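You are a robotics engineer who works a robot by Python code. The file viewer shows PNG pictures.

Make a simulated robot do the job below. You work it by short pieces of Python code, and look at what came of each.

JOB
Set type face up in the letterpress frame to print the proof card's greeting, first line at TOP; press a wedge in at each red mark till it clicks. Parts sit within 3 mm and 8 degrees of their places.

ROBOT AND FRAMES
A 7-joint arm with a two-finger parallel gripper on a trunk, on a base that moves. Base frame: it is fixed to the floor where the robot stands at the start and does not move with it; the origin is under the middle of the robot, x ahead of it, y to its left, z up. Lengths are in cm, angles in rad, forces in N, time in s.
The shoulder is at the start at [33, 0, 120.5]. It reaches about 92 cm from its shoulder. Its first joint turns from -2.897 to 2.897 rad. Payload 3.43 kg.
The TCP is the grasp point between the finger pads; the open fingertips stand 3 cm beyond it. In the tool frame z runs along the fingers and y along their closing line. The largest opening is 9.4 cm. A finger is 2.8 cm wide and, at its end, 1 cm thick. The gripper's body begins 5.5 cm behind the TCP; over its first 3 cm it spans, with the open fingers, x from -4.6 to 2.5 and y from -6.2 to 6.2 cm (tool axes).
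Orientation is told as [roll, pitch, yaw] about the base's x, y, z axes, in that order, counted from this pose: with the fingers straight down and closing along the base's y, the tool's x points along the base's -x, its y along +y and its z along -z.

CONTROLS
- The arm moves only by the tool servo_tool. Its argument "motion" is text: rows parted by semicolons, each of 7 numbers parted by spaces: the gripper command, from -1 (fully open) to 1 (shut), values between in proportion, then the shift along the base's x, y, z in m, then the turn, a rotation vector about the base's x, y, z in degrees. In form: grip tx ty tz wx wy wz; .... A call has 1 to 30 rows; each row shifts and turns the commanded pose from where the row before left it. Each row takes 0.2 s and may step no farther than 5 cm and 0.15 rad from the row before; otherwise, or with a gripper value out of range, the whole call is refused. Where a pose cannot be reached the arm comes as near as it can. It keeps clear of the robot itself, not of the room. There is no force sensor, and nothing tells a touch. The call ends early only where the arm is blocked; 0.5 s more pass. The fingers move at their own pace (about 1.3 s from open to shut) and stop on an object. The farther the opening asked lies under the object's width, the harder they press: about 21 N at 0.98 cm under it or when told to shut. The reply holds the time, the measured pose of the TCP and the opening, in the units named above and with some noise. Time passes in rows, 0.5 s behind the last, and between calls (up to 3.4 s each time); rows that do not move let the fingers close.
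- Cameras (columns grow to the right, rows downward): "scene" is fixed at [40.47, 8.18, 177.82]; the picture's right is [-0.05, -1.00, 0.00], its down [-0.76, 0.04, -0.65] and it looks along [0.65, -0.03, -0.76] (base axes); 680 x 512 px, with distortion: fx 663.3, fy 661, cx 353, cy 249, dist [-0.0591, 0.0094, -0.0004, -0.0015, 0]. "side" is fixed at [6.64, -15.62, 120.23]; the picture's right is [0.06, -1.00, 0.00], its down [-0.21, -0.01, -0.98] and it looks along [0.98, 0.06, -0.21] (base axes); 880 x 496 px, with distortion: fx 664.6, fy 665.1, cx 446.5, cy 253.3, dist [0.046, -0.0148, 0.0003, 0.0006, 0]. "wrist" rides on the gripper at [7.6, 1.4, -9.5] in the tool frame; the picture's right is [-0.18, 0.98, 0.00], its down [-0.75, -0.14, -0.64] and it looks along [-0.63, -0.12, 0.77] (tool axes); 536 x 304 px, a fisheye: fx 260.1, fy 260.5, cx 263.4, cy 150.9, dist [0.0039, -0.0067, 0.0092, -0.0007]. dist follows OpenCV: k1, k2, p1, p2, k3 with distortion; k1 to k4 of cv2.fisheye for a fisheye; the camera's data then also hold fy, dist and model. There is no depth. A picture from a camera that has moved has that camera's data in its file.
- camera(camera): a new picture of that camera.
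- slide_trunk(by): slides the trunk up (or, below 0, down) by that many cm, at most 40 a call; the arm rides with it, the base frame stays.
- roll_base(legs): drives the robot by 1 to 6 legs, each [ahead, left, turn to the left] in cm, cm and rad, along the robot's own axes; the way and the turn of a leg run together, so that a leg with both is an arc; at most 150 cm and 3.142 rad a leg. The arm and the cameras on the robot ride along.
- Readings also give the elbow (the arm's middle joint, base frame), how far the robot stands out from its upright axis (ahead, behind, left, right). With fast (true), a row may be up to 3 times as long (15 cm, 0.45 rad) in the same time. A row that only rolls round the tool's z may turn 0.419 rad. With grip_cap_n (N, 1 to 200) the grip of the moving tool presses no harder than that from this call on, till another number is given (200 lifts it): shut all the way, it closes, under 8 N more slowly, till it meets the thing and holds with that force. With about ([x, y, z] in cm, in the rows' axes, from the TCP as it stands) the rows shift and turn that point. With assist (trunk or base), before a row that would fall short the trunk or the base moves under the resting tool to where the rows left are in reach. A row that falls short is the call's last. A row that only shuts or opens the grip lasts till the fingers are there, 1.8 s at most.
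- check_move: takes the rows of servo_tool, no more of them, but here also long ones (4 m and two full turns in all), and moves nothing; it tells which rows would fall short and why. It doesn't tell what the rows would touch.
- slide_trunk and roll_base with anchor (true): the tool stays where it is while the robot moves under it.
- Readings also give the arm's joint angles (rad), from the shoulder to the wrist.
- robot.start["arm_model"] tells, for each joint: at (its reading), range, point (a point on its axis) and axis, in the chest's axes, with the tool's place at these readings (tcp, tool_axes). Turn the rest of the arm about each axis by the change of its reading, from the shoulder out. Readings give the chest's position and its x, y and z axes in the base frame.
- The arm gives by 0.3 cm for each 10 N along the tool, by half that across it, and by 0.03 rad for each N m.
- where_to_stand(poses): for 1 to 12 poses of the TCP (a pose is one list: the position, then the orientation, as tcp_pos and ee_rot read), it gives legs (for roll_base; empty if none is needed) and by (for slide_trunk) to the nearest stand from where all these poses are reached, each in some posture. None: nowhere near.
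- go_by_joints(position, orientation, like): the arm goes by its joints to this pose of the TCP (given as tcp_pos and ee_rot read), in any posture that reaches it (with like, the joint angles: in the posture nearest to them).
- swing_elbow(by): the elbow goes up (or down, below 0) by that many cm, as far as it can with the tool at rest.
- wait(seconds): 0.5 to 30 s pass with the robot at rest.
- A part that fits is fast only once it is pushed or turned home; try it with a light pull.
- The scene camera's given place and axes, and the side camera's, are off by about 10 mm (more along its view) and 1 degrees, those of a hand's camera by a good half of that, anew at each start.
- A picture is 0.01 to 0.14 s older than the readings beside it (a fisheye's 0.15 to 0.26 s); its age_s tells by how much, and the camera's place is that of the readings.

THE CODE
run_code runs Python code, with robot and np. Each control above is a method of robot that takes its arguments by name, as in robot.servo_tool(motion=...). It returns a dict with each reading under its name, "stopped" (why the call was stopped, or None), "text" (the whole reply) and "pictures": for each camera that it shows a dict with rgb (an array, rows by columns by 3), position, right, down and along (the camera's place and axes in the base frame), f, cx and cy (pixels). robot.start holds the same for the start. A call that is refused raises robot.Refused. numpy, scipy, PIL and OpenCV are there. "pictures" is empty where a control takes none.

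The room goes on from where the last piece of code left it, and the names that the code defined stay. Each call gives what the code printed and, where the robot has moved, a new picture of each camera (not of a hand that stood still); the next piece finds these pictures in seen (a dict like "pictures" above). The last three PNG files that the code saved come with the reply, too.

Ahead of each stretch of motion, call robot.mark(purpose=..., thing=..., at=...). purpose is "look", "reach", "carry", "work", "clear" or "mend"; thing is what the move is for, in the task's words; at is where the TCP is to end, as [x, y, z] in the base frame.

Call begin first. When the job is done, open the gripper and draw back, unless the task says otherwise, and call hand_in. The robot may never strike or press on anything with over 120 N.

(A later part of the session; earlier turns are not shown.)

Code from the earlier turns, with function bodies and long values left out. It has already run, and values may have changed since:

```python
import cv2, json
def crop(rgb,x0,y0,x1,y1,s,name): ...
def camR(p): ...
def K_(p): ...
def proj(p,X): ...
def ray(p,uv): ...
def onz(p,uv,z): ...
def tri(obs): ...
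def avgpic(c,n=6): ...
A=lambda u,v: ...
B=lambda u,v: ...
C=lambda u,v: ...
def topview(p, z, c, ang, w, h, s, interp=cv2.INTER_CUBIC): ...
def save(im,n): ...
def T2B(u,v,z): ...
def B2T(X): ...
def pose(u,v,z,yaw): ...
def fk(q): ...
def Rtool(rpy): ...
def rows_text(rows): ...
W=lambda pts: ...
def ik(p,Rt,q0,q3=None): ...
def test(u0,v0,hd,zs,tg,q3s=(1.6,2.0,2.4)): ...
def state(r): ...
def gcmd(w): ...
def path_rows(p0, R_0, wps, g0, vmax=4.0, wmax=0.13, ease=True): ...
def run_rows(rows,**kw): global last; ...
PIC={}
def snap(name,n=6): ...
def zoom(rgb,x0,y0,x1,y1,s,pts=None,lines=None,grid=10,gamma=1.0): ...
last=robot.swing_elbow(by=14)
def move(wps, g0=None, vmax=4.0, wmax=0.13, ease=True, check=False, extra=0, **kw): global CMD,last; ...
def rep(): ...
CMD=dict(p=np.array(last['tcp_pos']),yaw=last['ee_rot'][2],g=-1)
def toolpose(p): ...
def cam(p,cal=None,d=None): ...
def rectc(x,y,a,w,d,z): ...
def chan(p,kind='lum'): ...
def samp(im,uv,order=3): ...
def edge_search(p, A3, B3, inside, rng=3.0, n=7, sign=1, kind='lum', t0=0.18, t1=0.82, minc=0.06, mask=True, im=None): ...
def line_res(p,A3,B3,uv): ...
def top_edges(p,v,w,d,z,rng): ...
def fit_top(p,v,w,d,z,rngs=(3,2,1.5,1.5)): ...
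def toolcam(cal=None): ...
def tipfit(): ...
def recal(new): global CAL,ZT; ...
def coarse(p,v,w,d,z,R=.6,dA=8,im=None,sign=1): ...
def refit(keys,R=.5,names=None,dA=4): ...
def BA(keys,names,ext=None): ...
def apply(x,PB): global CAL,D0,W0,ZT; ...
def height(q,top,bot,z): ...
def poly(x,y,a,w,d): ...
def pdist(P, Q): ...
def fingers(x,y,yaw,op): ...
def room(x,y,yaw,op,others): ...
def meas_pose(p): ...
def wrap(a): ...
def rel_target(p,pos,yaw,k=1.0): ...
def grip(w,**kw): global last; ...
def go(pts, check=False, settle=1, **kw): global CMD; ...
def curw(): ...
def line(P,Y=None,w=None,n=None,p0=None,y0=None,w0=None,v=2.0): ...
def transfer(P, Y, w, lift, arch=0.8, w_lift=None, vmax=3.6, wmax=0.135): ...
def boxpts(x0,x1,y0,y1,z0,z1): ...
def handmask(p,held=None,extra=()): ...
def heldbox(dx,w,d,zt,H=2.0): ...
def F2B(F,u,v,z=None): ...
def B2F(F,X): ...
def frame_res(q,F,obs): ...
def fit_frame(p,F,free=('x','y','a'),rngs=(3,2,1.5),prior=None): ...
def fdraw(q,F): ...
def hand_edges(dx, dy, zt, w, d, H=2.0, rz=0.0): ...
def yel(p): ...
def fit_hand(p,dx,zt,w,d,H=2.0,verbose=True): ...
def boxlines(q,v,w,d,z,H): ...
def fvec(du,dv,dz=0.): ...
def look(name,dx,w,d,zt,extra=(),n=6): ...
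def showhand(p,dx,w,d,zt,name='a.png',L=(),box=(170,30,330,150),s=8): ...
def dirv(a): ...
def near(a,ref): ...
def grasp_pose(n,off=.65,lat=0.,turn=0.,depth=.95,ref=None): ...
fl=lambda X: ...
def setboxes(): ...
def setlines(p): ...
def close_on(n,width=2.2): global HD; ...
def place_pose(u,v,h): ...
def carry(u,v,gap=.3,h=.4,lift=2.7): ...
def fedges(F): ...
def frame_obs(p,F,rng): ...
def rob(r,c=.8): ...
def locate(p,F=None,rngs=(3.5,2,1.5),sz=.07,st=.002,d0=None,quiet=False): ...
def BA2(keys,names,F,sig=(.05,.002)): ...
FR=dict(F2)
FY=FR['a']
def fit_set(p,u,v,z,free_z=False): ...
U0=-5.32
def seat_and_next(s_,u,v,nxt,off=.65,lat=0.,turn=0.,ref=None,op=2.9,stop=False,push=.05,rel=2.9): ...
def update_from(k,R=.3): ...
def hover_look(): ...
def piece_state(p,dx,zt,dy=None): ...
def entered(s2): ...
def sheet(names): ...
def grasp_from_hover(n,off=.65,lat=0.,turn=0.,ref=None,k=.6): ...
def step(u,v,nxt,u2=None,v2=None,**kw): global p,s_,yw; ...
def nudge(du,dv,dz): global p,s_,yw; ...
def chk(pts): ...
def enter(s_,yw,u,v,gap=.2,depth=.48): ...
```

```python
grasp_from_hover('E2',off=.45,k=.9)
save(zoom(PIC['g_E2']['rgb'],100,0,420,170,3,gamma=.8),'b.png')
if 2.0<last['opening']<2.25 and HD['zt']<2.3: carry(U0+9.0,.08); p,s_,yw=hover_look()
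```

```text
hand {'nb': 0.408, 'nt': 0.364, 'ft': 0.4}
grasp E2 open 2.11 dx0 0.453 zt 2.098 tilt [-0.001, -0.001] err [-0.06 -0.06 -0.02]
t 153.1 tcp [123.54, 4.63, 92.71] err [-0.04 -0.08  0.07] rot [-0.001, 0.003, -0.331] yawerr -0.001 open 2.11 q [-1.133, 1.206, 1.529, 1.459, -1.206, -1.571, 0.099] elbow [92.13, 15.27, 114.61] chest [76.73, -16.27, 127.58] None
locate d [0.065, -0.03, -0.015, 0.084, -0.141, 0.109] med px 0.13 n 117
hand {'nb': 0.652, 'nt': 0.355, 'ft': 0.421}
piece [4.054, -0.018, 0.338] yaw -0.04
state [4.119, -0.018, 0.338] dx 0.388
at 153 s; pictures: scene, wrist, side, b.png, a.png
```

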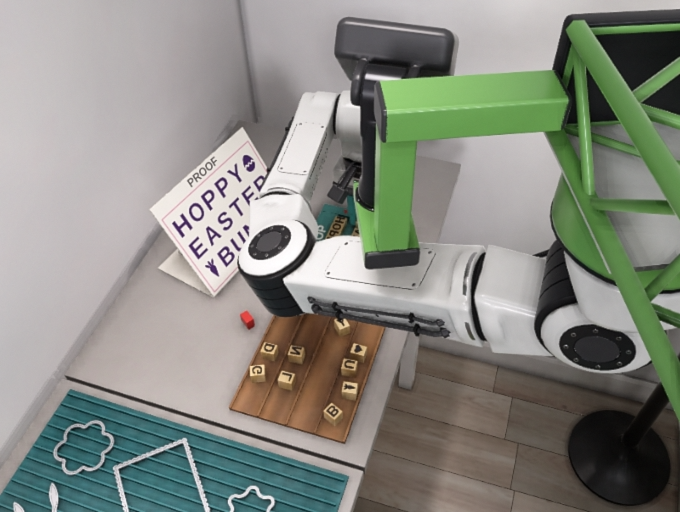

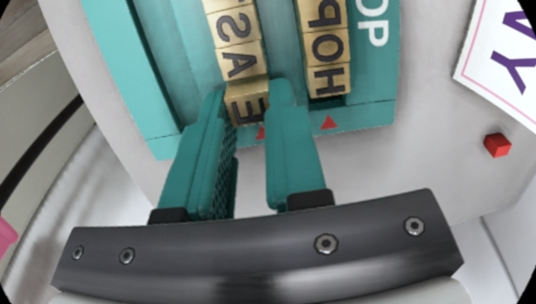

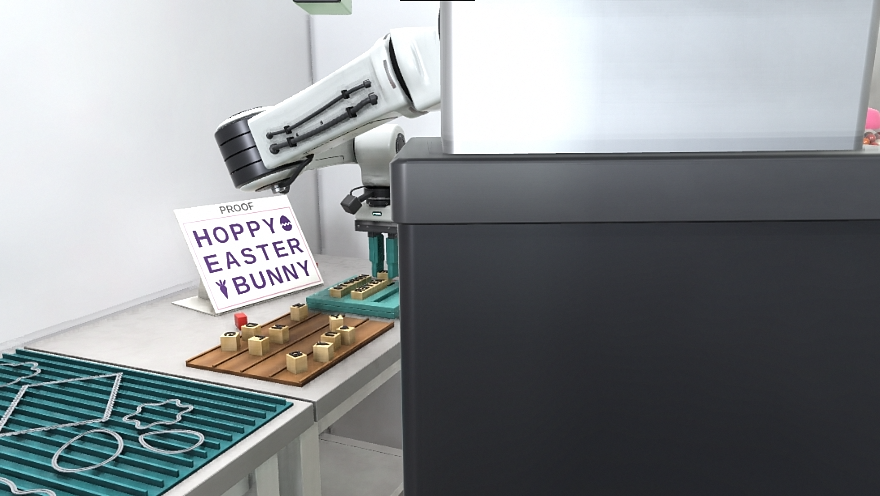

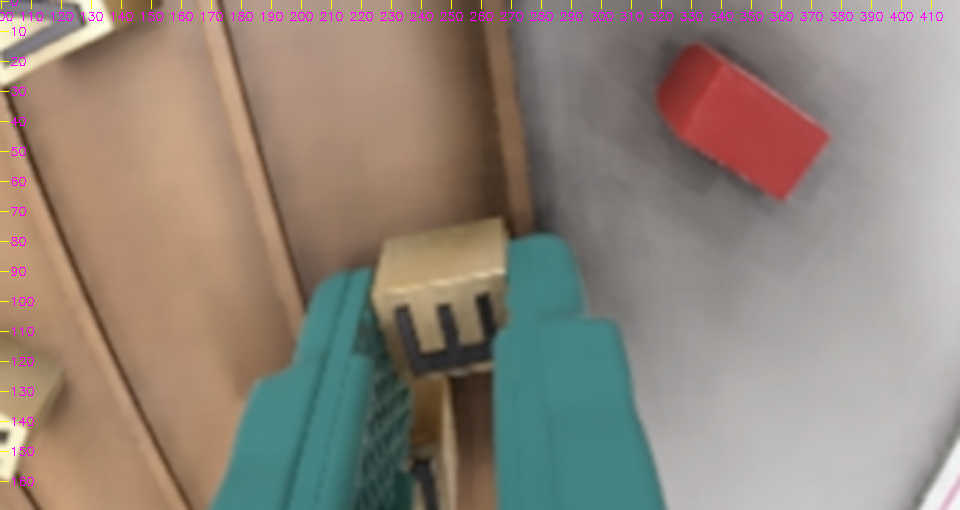

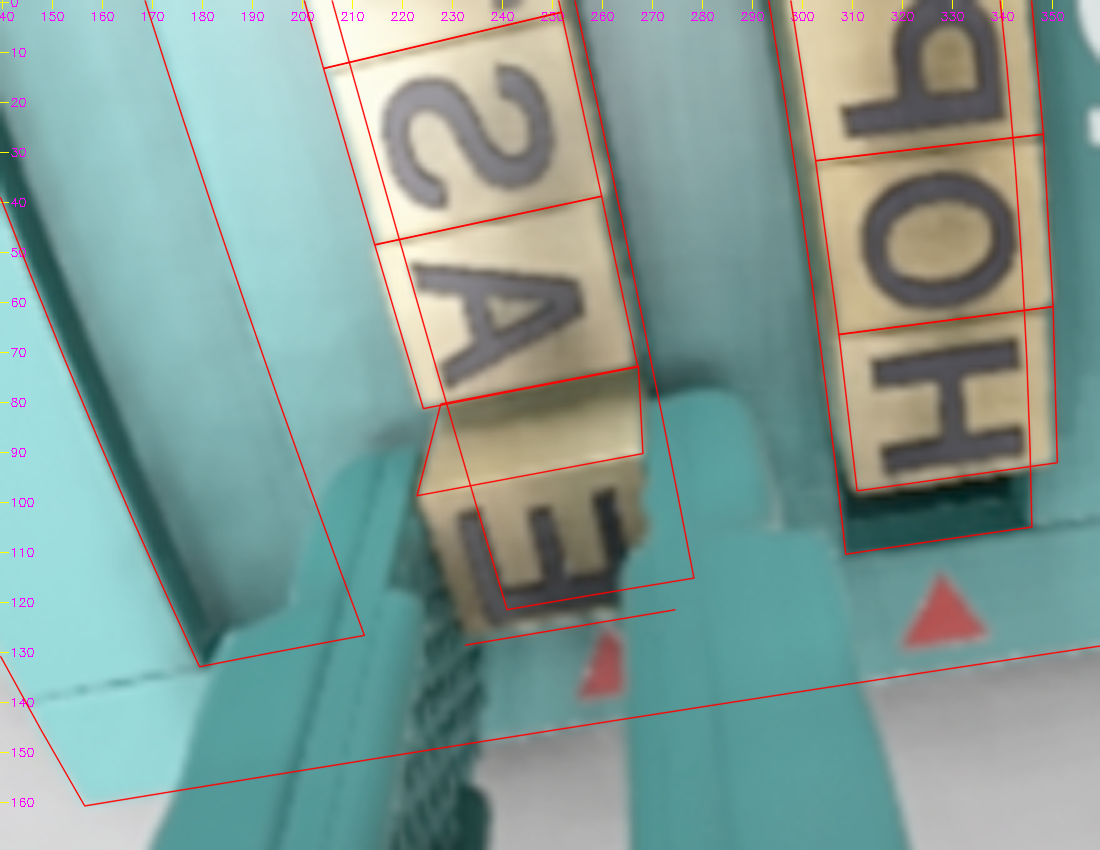

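```python
HD['dx']=.41; s_,yw=piece_state(p,HD['dx'],HD['zt'])
enter.__defaults__=(.25,.48)
V3=-FR['P']
step(U0+9.0,0,'Y2',U0,V3+.08,op=3.1,off=.55,push=.1)
enter.__defaults__=(.2,.48)
```

```text
t 154.4 tcp [123.46, 4.87, 91.77] err [ 0.01  0.1  -0.05] rot [-0.002, 0.001, -0.331] yawerr -0.002 open 2.11 q [-1.138, 1.194, 1.536, 1.454, -1.194, -1.56, 0.105] elbow [91.93, 14.88, 114.2] chest [76.73, -16.26, 127.58] None
locate d [-0.025, -0.18, -0.027, 0.231, -0.245, 0.244] med px 0.18 n 135
hand {'nb': 0.424, 'nt': 0.44, 'ft': 0.415}
piece [3.905, -0.03, -0.551] yaw 0.02
entered True z err -0.05
t 155.2 tcp [123.27, 4.74, 91.65] err [ 0.13 -0.14  0.01] rot [-0.001, -0.004, -0.334] yawerr -0.005 open 2.11 q [-1.145, 1.19, 1.538, 1.463, -1.19, -1.557, 0.106] elbow [91.69, 15.13, 113.82] chest [76.74, -16.27, 127.58] None
released E2 want 3.68 0.00 ([3.65, 0.03], -1.2, 0.59, [7, 6, 4, 2])
room [('heart', np.float64(1.73)), ('N2', np.float64(5.51))]
t 159.3 tcp [102.07, 8.2, 90.82] err [-0.01 -0.06  0.01] rot [-0.001, -0.002, -1.148] yawerr -0.003 open 3.12 q [-1.751, 1.281, 1.831, 2.019, -1.197, -1.471, 0.908] elbow [71.05, 18.52, 115.9] chest [76.8, -16.1, 127.47] None
hand {'nb': 0.607, 'nt': 0.666, 'ft': 0.653}
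grasp Y2 open 2.11 dx0 0.680 zt 2.019 tilt [-0.001, -0.002] err [ 0.01 -0.04 -0.02]
t 163.2 tcp [113.78, 3.4, 92.6] err [-0.13 -0.17  0.04] rot [-0.002, -0.007, -0.335] yawerr -0.005 open 2.11 q [-1.389, 1.164, 1.614, 1.82, -1.168, -1.625, -0.007] elbow [83.79, 17.18, 112.75] chest [76.8, -16.1, 127.48] None
locate d [0.025, 0.018, -0.011, -0.014, -0.001, 0.211] med px 0.10 n 94
hand {'nb': 0.678, 'nt': 0.594, 'ft': 0.678}
piece [-5.017, -4.28, 0.401] yaw -0.14
state [-4.973, -4.28, 0.401] dx 0.636
at 163 s; pictures: scene, wrist, side, b.png, a.png
```

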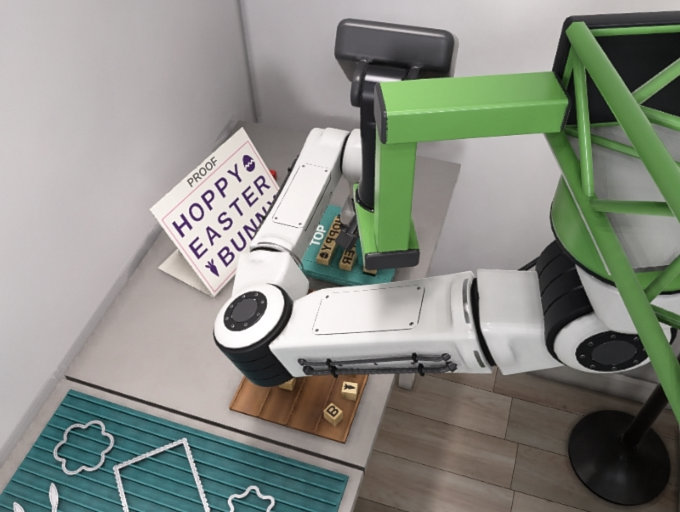

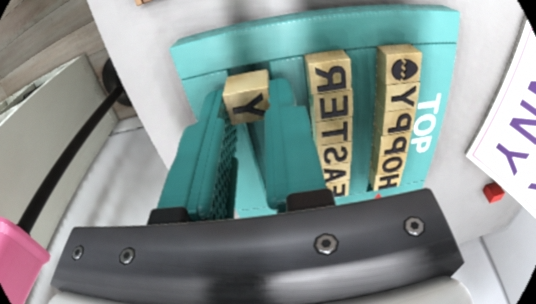

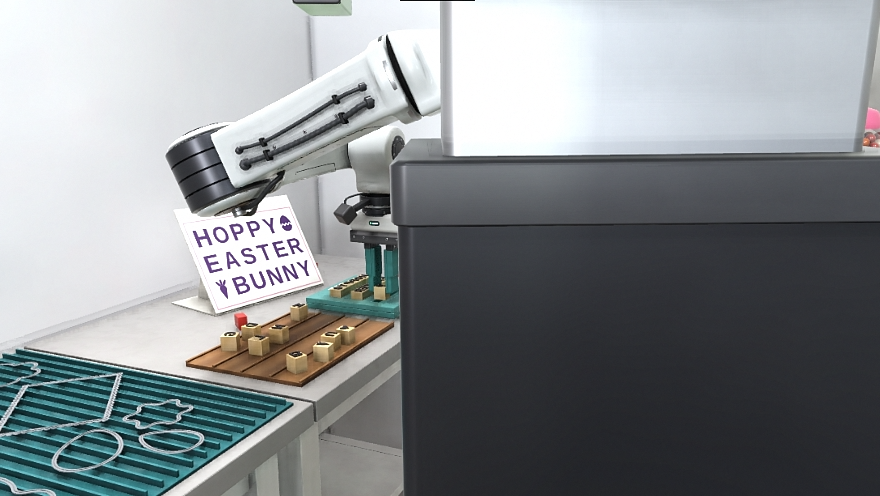

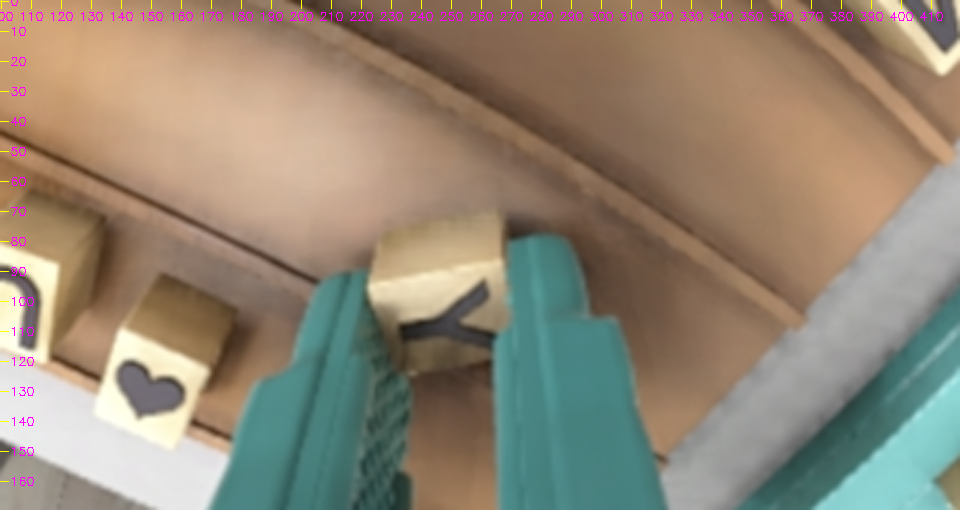

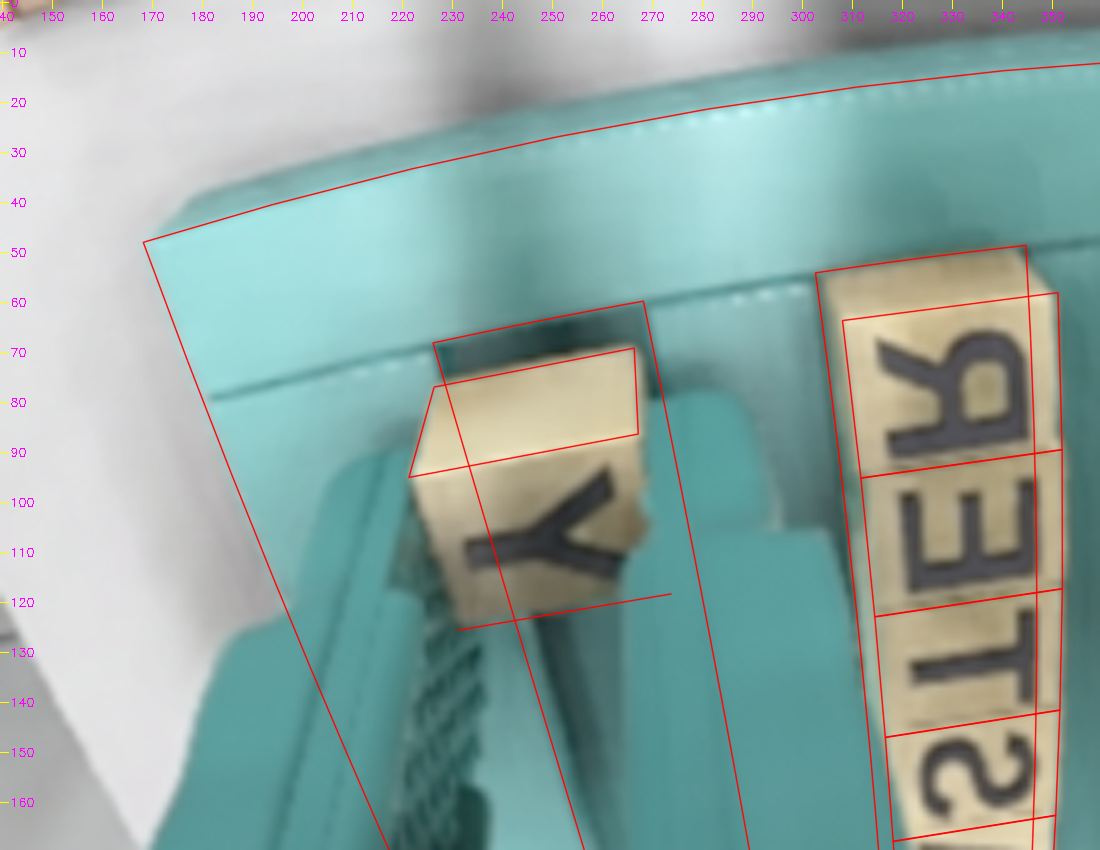

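```python
HD['dx']=.67; s_,yw=piece_state(p,HD['dx'],HD['zt'])
step(U0,V3,'N2',U0+1.8,V3+.08,op=3.2,off=.6,ref=FY+1.5,push=.07)
```

```text
t 164.3 tcp [113.81, 3.5, 91.56] err [-0.03 -0.16 -0.12] rot [-0.003, -0.001, -0.329] yawerr -0.002 open 2.11 q [-1.393, 1.152, 1.627, 1.808, -1.154, -1.616, -0.002] elbow [83.89, 17.27, 112.22] chest [76.81, -16.1, 127.48] None
locate d [-0.005, 0.028, 0.047, 0.022, -0.008, 0.069] med px 0.12 n 81
hand {'nb': 0.6, 'nt': 0.569, 'ft': 0.674}
piece [-5.155, -4.205, -0.545] yaw 0.08
entered True z err -0.12
t 164.9 tcp [113.58, 3.53, 91.52] err [-0.04 -0.2   0.03] rot [-0.001, -0.004, -0.329] yawerr -0.002 open 2.11 q [-1.4, 1.15, 1.63, 1.812, -1.15, -1.611, 0.0] elbow [83.47, 17.21, 111.98] chest [76.81, -16.11, 127.48] None
released Y2 want -5.32 -4.21 ([-5.36, -4.15], 0.1, 0.25, [7, 6, 3, 7])
room [('N1', np.float64(10.91)), ('N1', np.float64(6.76))]
t 170.0 tcp [107.59, 16.64, 90.87] err [ 0.04 -0.06  0.06] rot [-0.002, 0.003, 1.169] yawerr -0.007 open 3.14 q [-1.672, 1.016, 1.473, 1.698, -1.03, -1.721, -1.042] elbow [74.74, 15.73, 108.34] chest [76.78, -16.09, 127.55] None
hand {'nb': 0.566, 'nt': 0.511, 'ft': 0.541}
grasp N2 open 2.11 dx0 0.597 zt 2.012 tilt [-0.002, 0.003] err [ 0.06 -0.04  0.03]
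t 175.1 tcp [115.45, 2.91, 92.58] err [-0.09 -0.1   0.03] rot [-0.003, 0.002, -0.328] yawerr 0.002 open 2.1 q [-1.335, 1.164, 1.604, 1.77, -1.169, -1.621, -0.017] elbow [85.81, 16.94, 112.78] chest [76.79, -16.1, 127.58] None
locate d [-0.097, 0.081, -0.045, -0.039, -0.028, 0.25] med px 0.10 n 69
hand {'nb': 0.734, 'nt': 0.5, 'ft': 0.566}
piece [-3.314, -4.27, 0.291] yaw 0.22
state [-3.25, -4.27, 0.291] dx 0.533
at 175 s; pictures: scene, wrist, side, b.png, a.png
```

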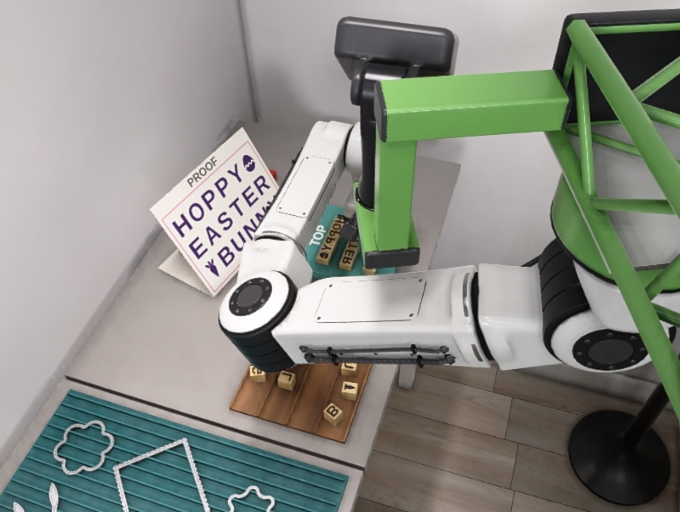

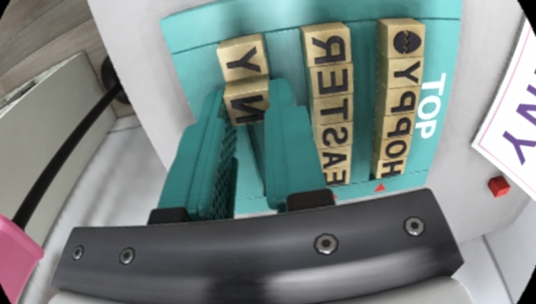

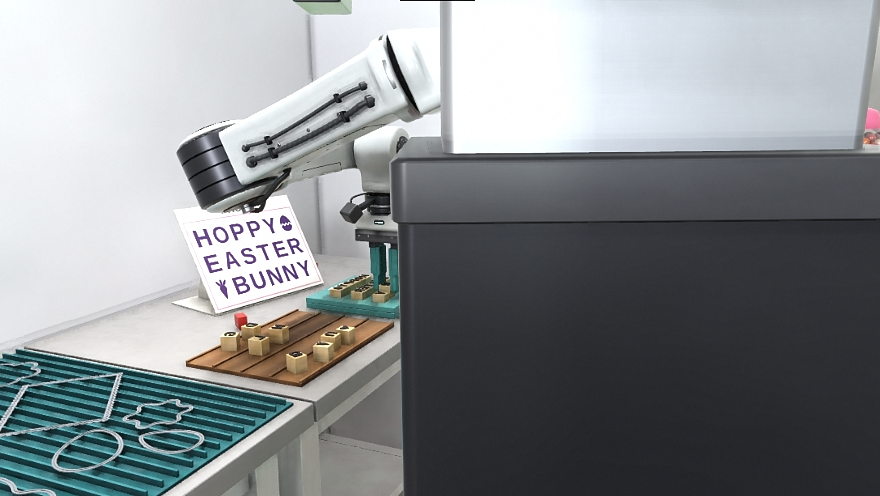

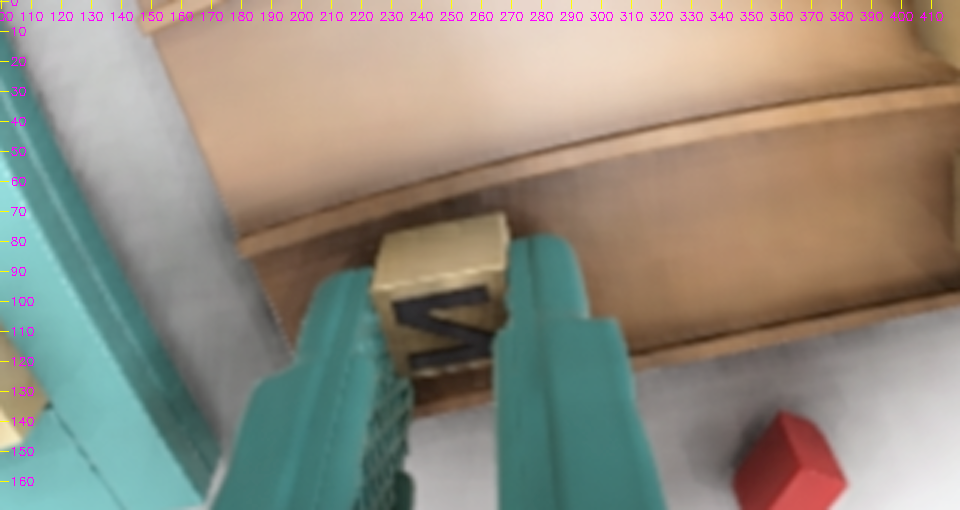

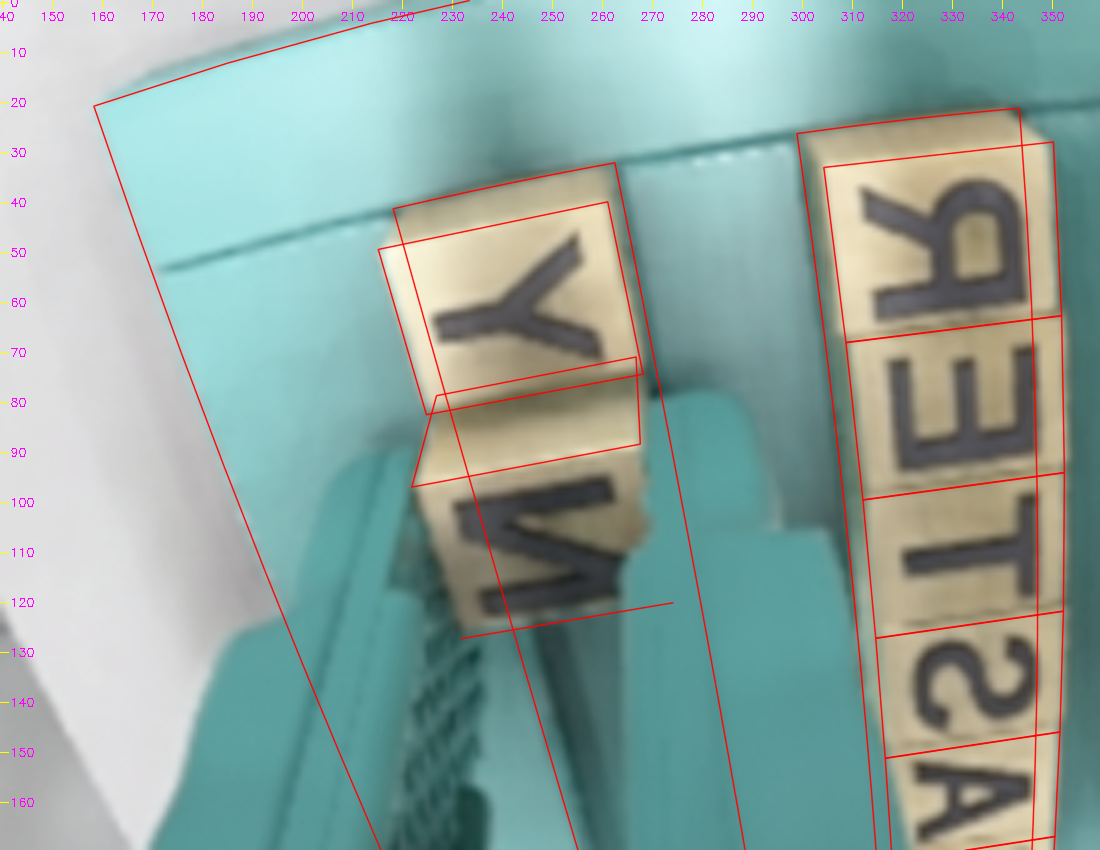

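```python
HD['dx']=.55; s_,yw=piece_state(p,HD['dx'],HD['zt'])
step(U0+1.8,V3,'N1',U0+3.6,V3+.1,op=3.0,off=.62,push=.08)
```

```text
t 176.6 tcp [115.38, 2.99, 91.78] err [-0.13 -0.09 -0.  ] rot [-0.001, 0.002, -0.335] yawerr -0.001 open 2.1 q [-1.34, 1.155, 1.614, 1.766, -1.155, -1.611, -0.005] elbow [85.4, 17.04, 112.62] chest [76.79, -16.08, 127.58] None
locate d [-0.03, -0.039, -0.03, -0.029, 0.031, 0.292] med px 0.10 n 68
hand {'nb': 0.605, 'nt': 0.595, 'ft': 0.564}
piece [-3.392, -4.22, -0.495] yaw -0.18
entered True z err -0.00
t 177.2 tcp [115.24, 3.03, 91.66] err [-0.08 -0.11  0.11] rot [-0.001, -0.001, -0.339] yawerr -0.005 open 2.1 q [-1.347, 1.154, 1.618, 1.77, -1.154, -1.609, -0.002] elbow [85.02, 16.95, 112.4] chest [76.79, -16.09, 127.58] None
released N2 want -3.52 -4.21 ([-3.46, -4.14], 0.9, 0.34, [7, 4, 1, 7])
room [('L', np.float64(3.25)), ('D', np.float64(0.54))]
t 181.3 tcp [97.05, 15.68, 90.85] err [-0.21 -0.17  0.04] rot [-0.003, 0.003, -0.226] yawerr -0.001 open 2.9 q [-1.965, 1.206, 1.745, 1.934, -1.169, -1.546, 0.304] elbow [64.36, 16.08, 113.75] chest [76.81, -16.11, 127.53] None
hand {'nb': 0.518, 'nt': 0.538, 'ft': 0.486}
grasp N1 open 2.12 dx0 0.516 zt 1.987 tilt [-0.003, 0.003] err [-0.19 -0.15 -0.01]
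t 185.2 tcp [117.02, 2.34, 92.45] err [-0.15 -0.14 -0.08] rot [-0.005, 0.0, -0.329] yawerr 0.001 open 2.11 q [-1.286, 1.157, 1.583, 1.728, -1.162, -1.623, -0.017] elbow [87.23, 16.45, 112.61] chest [76.75, -16.13, 127.63] None
locate d [0.002, 0.007, -0.023, -0.007, -0.095, 0.036] med px 0.08 n 63
hand {'nb': 0.366, 'nt': 0.447, 'ft': 0.501}
piece [-1.454, -4.31, 0.28] yaw 0.09
state [-1.412, -4.31, 0.28] dx 0.474
at 185 s; pictures: scene, wrist, side, b.png, a.png
```

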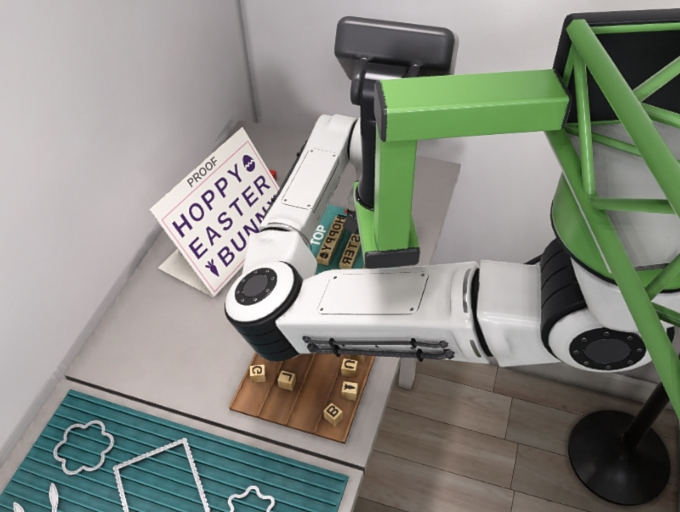

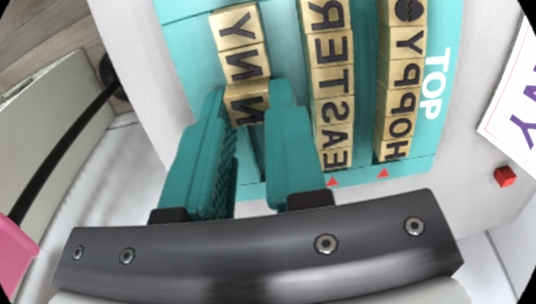

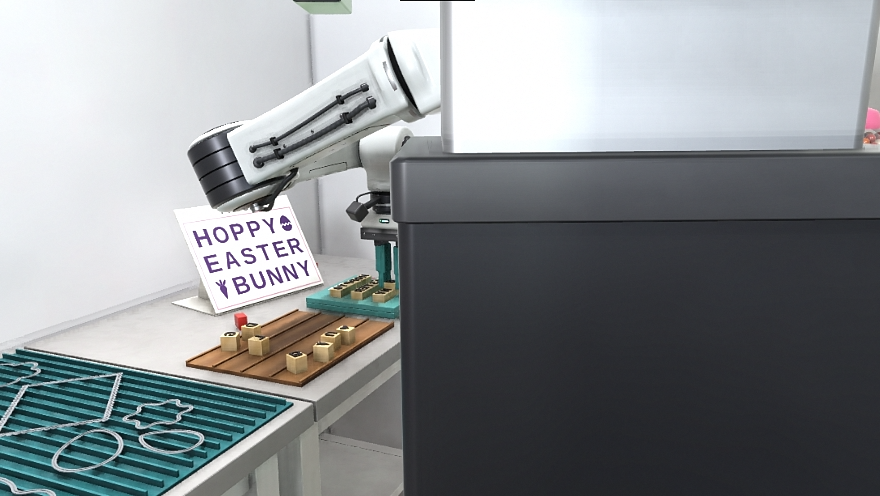

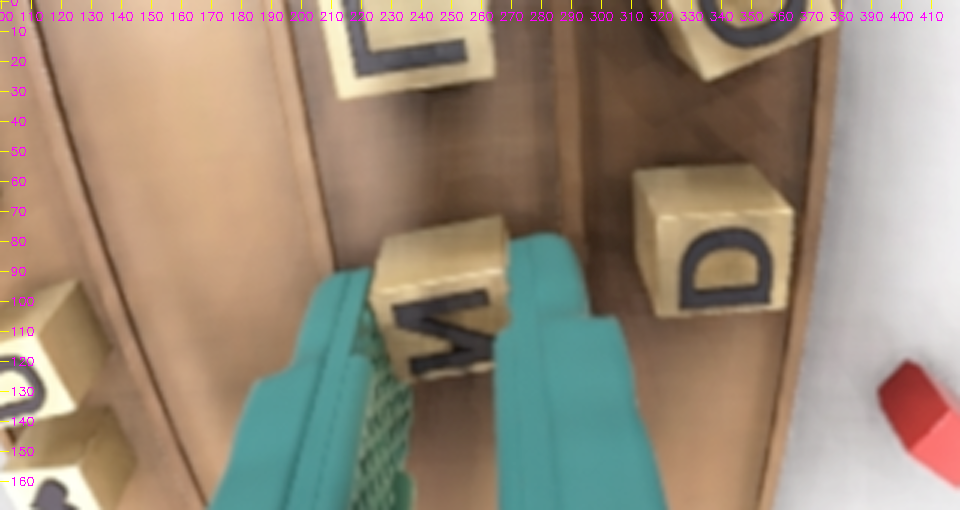

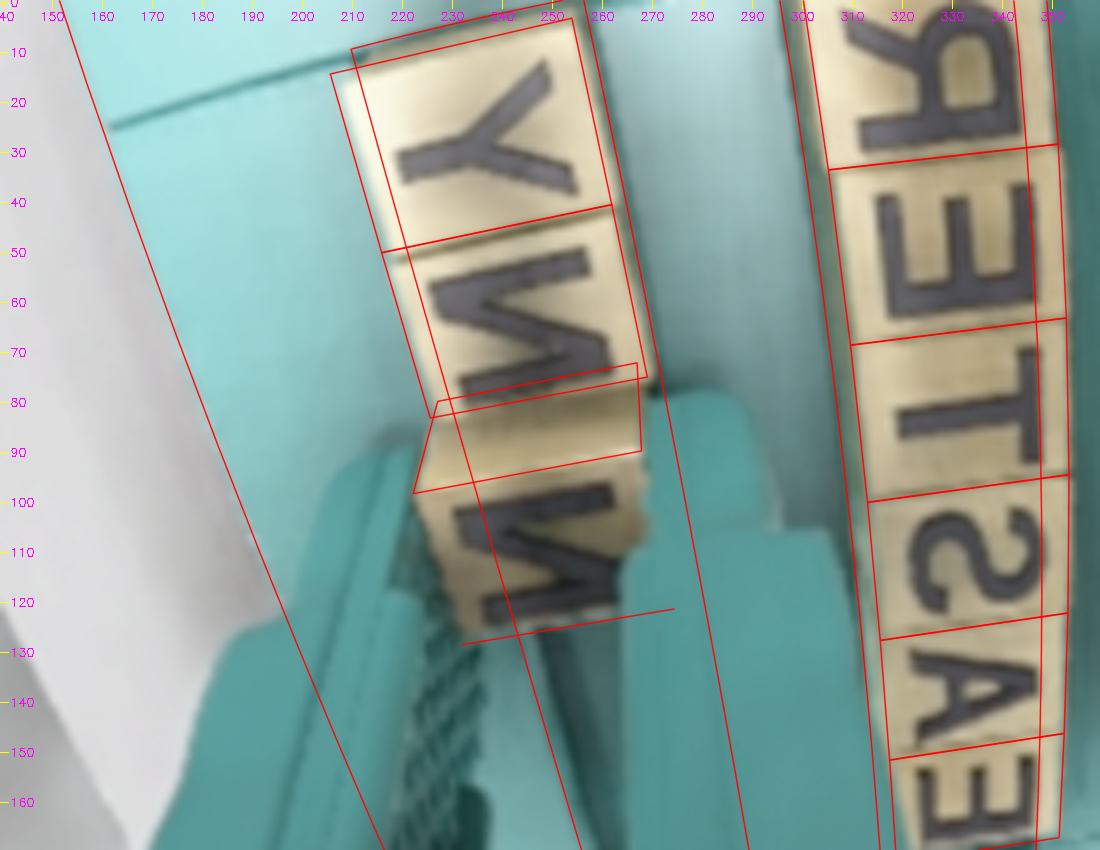

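```python
G,Y=grasp_pose('U',.62,ref=FY-3.1); t=chk([(CMD['p']+[0,0,2],CMD['yaw']),(G+[0,0,2.6],Y),(G,Y)]); print(np.degrees(Y-FY),t)
if 'every row' in t:
    HD['dx']=.5; s_,yw=piece_state(p,HD['dx'],HD['zt'])
    enter.__defaults__=(.27,.48)
    step(U0+3.6,V3,'U',U0+5.4,V3+.1,op=3.0,off=.58,ref=FY-3.1,push=.12)
    enter.__defaults__=(.22,.48)
```

```text
-173.8782483513786 every row is in reach
t 186.1 tcp [117.05, 2.43, 91.69] err [-0.14 -0.13 -0.08] rot [-0.005, 0.001, -0.331] yawerr 0.000 open 2.11 q [-1.288, 1.164, 1.6, 1.719, -1.166, -1.604, -0.017] elbow [87.23, 16.45, 112.61] chest [76.8, -16.24, 127.45] None
locate d [0.013, -0.013, 0.287, 0.185, -0.153, 0.368] med px 0.12 n 63
hand {'nb': 0.662, 'nt': 0.552, 'ft': 0.503}
piece [-1.447, -4.217, -0.099] yaw 0.20
entered False z err -0.08
at 186 s; pictures: scene, wrist, side, a.png
```

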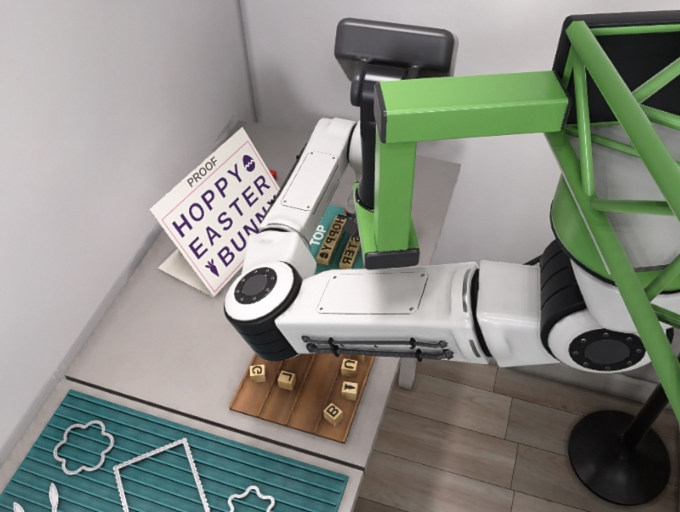

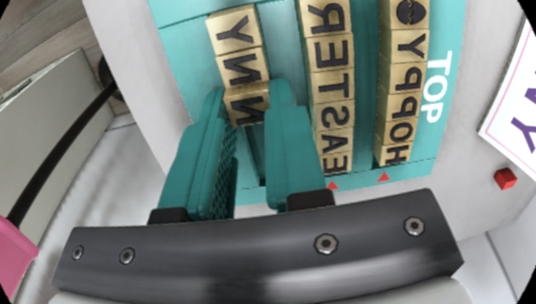

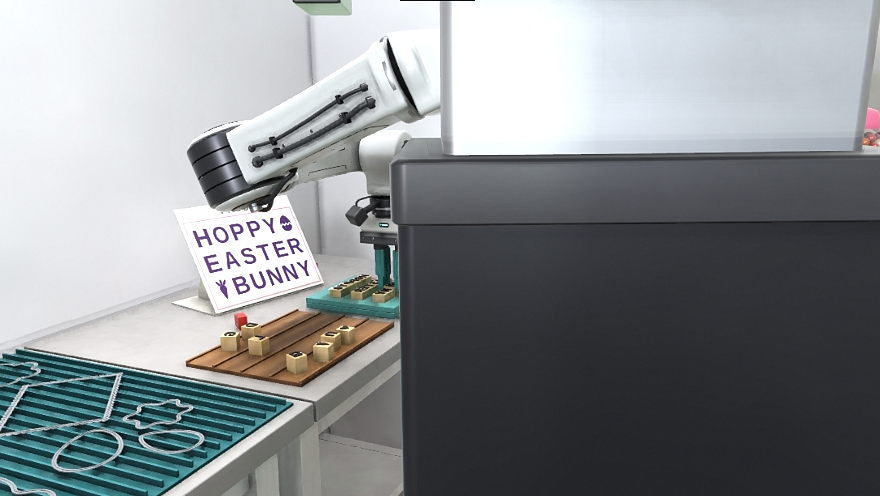

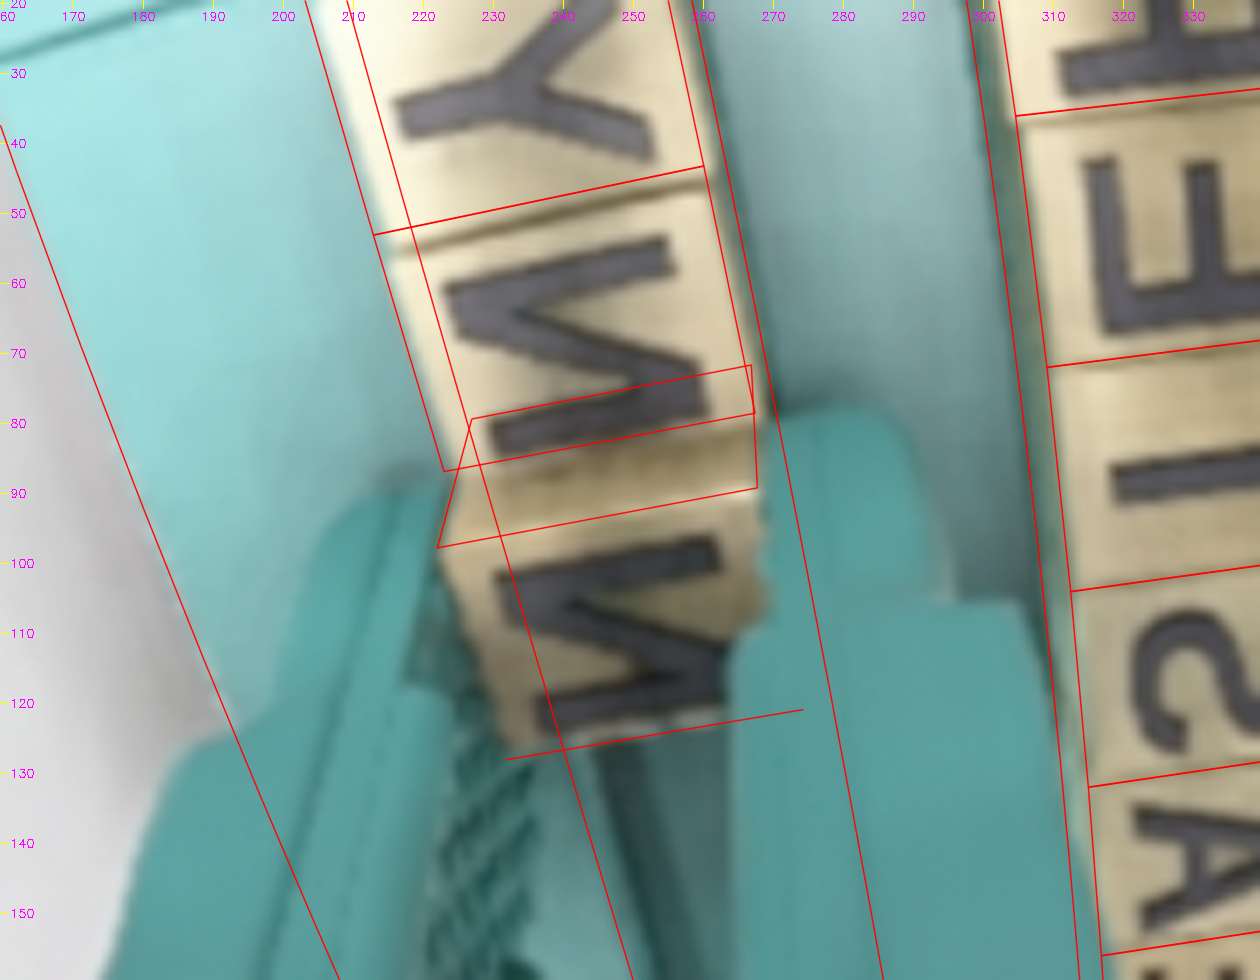

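```python
p,s_,yw=look('e2_N1',HD['dx'],1.8,2.2,HD['zt'],setboxes(),6)
print(cv2.phaseCorrelate(chan(PIC['e_N1'])[0:180,300:420],chan(p)[0:180,300:420]),p['position'],PIC['e_N1']['position'],PIC['p_N1']['position'])
for k in('e_Y2','e_N2','e_N1','e_A','e_E2','e_S','p_N1','p_N2','p_A'): print(k,np.round(PIC[k]['d'],3), PIC[k]['Rt'].T@(PIC[k]['position']-PIC[k]['tcp']))
```

```text
locate d [0.009, -0.014, 0.289, 0.187, -0.161, 0.31] med px 0.09 n 66
hand {'nb': 0.658, 'nt': 0.555, 'ft': 0.503}
piece [-1.45, -4.219, -0.097] yaw 0.17
((0.002128857554765773, 0.010356022364234718), 1.0010174869676336) [110.26   6.19 101.44] [110.26   6.19 101.44] [110.25   6.08 102.05]
e_Y2 [-0.01  0.03  0.05  0.   -0.    0.  ] [ 7.85  1.37 -9.66]
e_N2 [-0.03 -0.04 -0.03 -0.    0.    0.  ] [ 7.86  1.42 -9.45]
e_N1 [ 0.01 -0.01  0.29  0.   -0.    0.  ] [ 7.65  1.3  -9.75]
e_A [ 0.03 -0.09  0.29  0.   -0.    0.  ] [ 7.75  1.36 -9.42]
e_E2 [-0.03 -0.18 -0.03  0.   -0.    0.  ] [ 7.73  1.27 -9.52]
e_S [ 0.01 -0.03  0.1  -0.   -0.    0.  ] [ 7.81  1.33 -9.62]
p_N1 [ 0.    0.01 -0.02 -0.   -0.    0.  ] [ 7.62  1.3  -9.61]
p_N2 [-0.1   0.08 -0.04 -0.   -0.    0.  ] [ 7.57  1.29 -9.46]
p_A [-0.01 -0.11  0.02  0.   -0.    0.  ] [ 7.74  1.4  -9.51]
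at 186 s; pictures: none, as the robot has not moved
```

```python
last=robot.wait(seconds=.5); rep()
p,s_,yw=look('e2_N1',HD['dx'],1.8,2.2,HD['zt'],setboxes(),6); showhand(p,HD['dx'],1.8,2.2,HD['zt'],L=setlines(p),box=(160,20,340,160),s=6)
```

```text
t 186.6 tcp [117.06, 2.42, 91.71] err [-0.13 -0.14 -0.06] rot [-0.003, 0.0, -0.331] yawerr 0.000 open 2.11 q [-1.288, 1.164, 1.6, 1.719, -1.166, -1.602, -0.017] elbow [87.21, 16.15, 112.82] chest [76.79, -16.24, 127.47] None
locate d [-0.045, 0.02, -0.055, -0.025, -0.031, 0.196] med px 0.10 n 63
hand {'nb': 0.571, 'nt': 0.534, 'ft': 0.5}
piece [-1.497, -4.212, -0.418] yaw 0.10
at 187 s; pictures: scene, wrist, side, a.png
```

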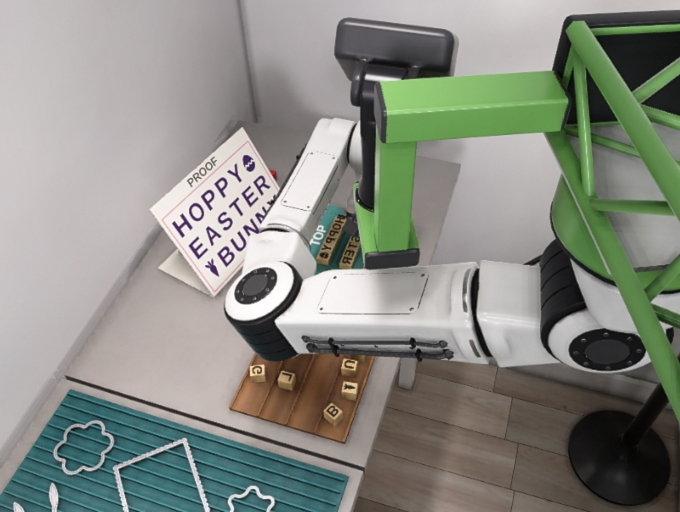

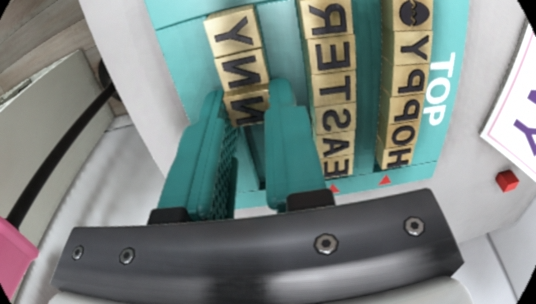

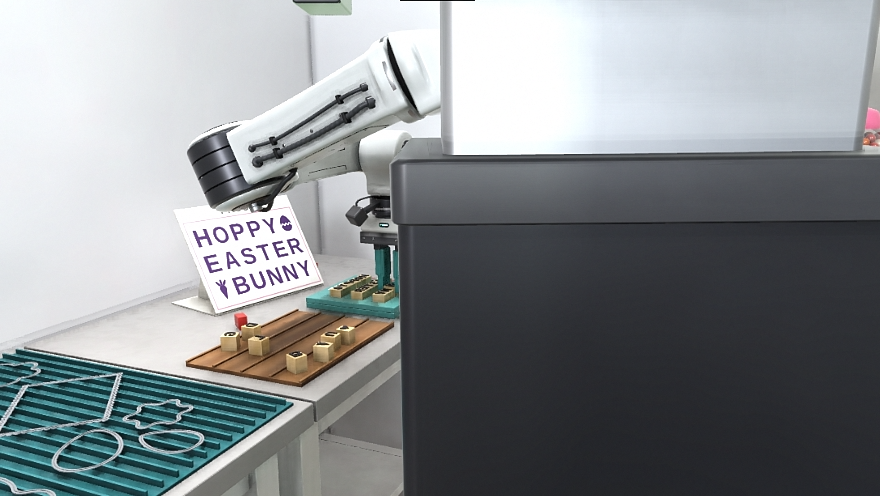

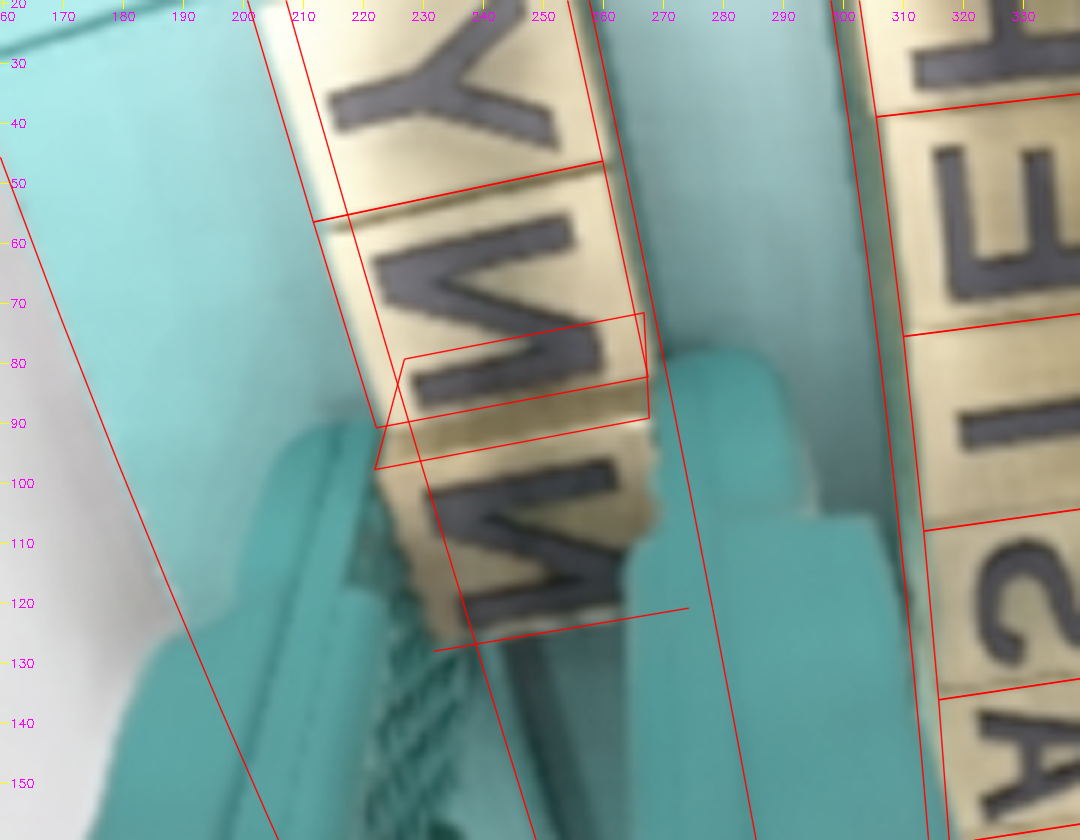

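```python
def enter(s_,yw,u,v,gap=.22,depth=.48):
    c0=CMD['p'].copy(); Y=CMD['yaw']-yw; w=curw(); du=min(0,u+gap-s_[0])*.85; dv=(v-s_[1])*.85; dz=-depth-s_[2]
    go([(c0+fvec(du,dv,min(0,.22-s_[2])),Y,w),(c0+fvec(du,dv,dz*.7),Y,w),(c0+fvec(du,dv,dz),Y,w)],settle=2); rep()
    p,s2,y2=look('e_'+HD['n'],HD['dx'],1.8,2.2,HD['zt'],setboxes(),4); return p,s2,y2
seat_and_next(s_,U0+3.6,V3,'U',op=3.0,off=.58,ref=FY-3.1,push=.13)
save(zoom(PIC['g_U']['rgb'],100,0,420,170,3,gamma=.8),'b.png')
if 2.0<last['opening']<2.25: carry(U0+5.4,V3+.1); p,s_,yw=hover_look()
```

```text
t 187.2 tcp [116.87, 2.44, 91.51] err [ 0.01 -0.23  0.05] rot [0.0, -0.006, -0.329] yawerr 0.002 open 2.11 q [-1.299, 1.161, 1.606, 1.728, -1.161, -1.597, -0.016] elbow [86.71, 16.31, 112.6] chest [76.8, -16.25, 127.47] None
released N1 want -1.72 -4.21 ([-1.63, -4.18], -1.9, 0.46, [7, 5, 3, 4])
room [('car', np.float64(1.62)), ('car', np.float64(0.98))]
t 194.7 tcp [93.3, 7.59, 90.94] err [-0.11 -0.23  0.13] rot [0.004, 0.004, 2.921] yawerr 0.002 open 2.91 q [-1.798, 1.676, 2.169, 2.197, -1.285, -1.025, 3.002] elbow [68.42, 20.18, 129.39] chest [76.78, -16.24, 127.47] None
hand {'nb': 0.775, 'nt': 0.747}
grasp U open 2.09 dx0 0.742 zt 2.115 tilt [-0.007, 0.005] err [-0.1  -0.23  0.1 ]
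t 201.8 tcp [119.14, 1.46, 92.55] err [ 0.05 -0.36 -0.11] rot [-0.001, 0.003, -0.332] yawerr -0.002 open 2.09 q [-1.216, 1.236, 1.628, 1.669, -1.234, -1.55, -0.051] elbow [89.72, 16.47, 115.27] chest [76.79, -16.24, 127.45] None
locate d [0.097, -0.01, 0.025, 0.02, -0.112, 0.157] med px 0.09 n 79
hand {'nb': 0.797, 'nt': 0.736, 'ft': 0.773}
piece [0.528, -4.335, 0.328] yaw 0.03
state [0.516, -4.335, 0.328] dx 0.754
at 202 s; pictures: scene, wrist, side, b.png, a.png
```

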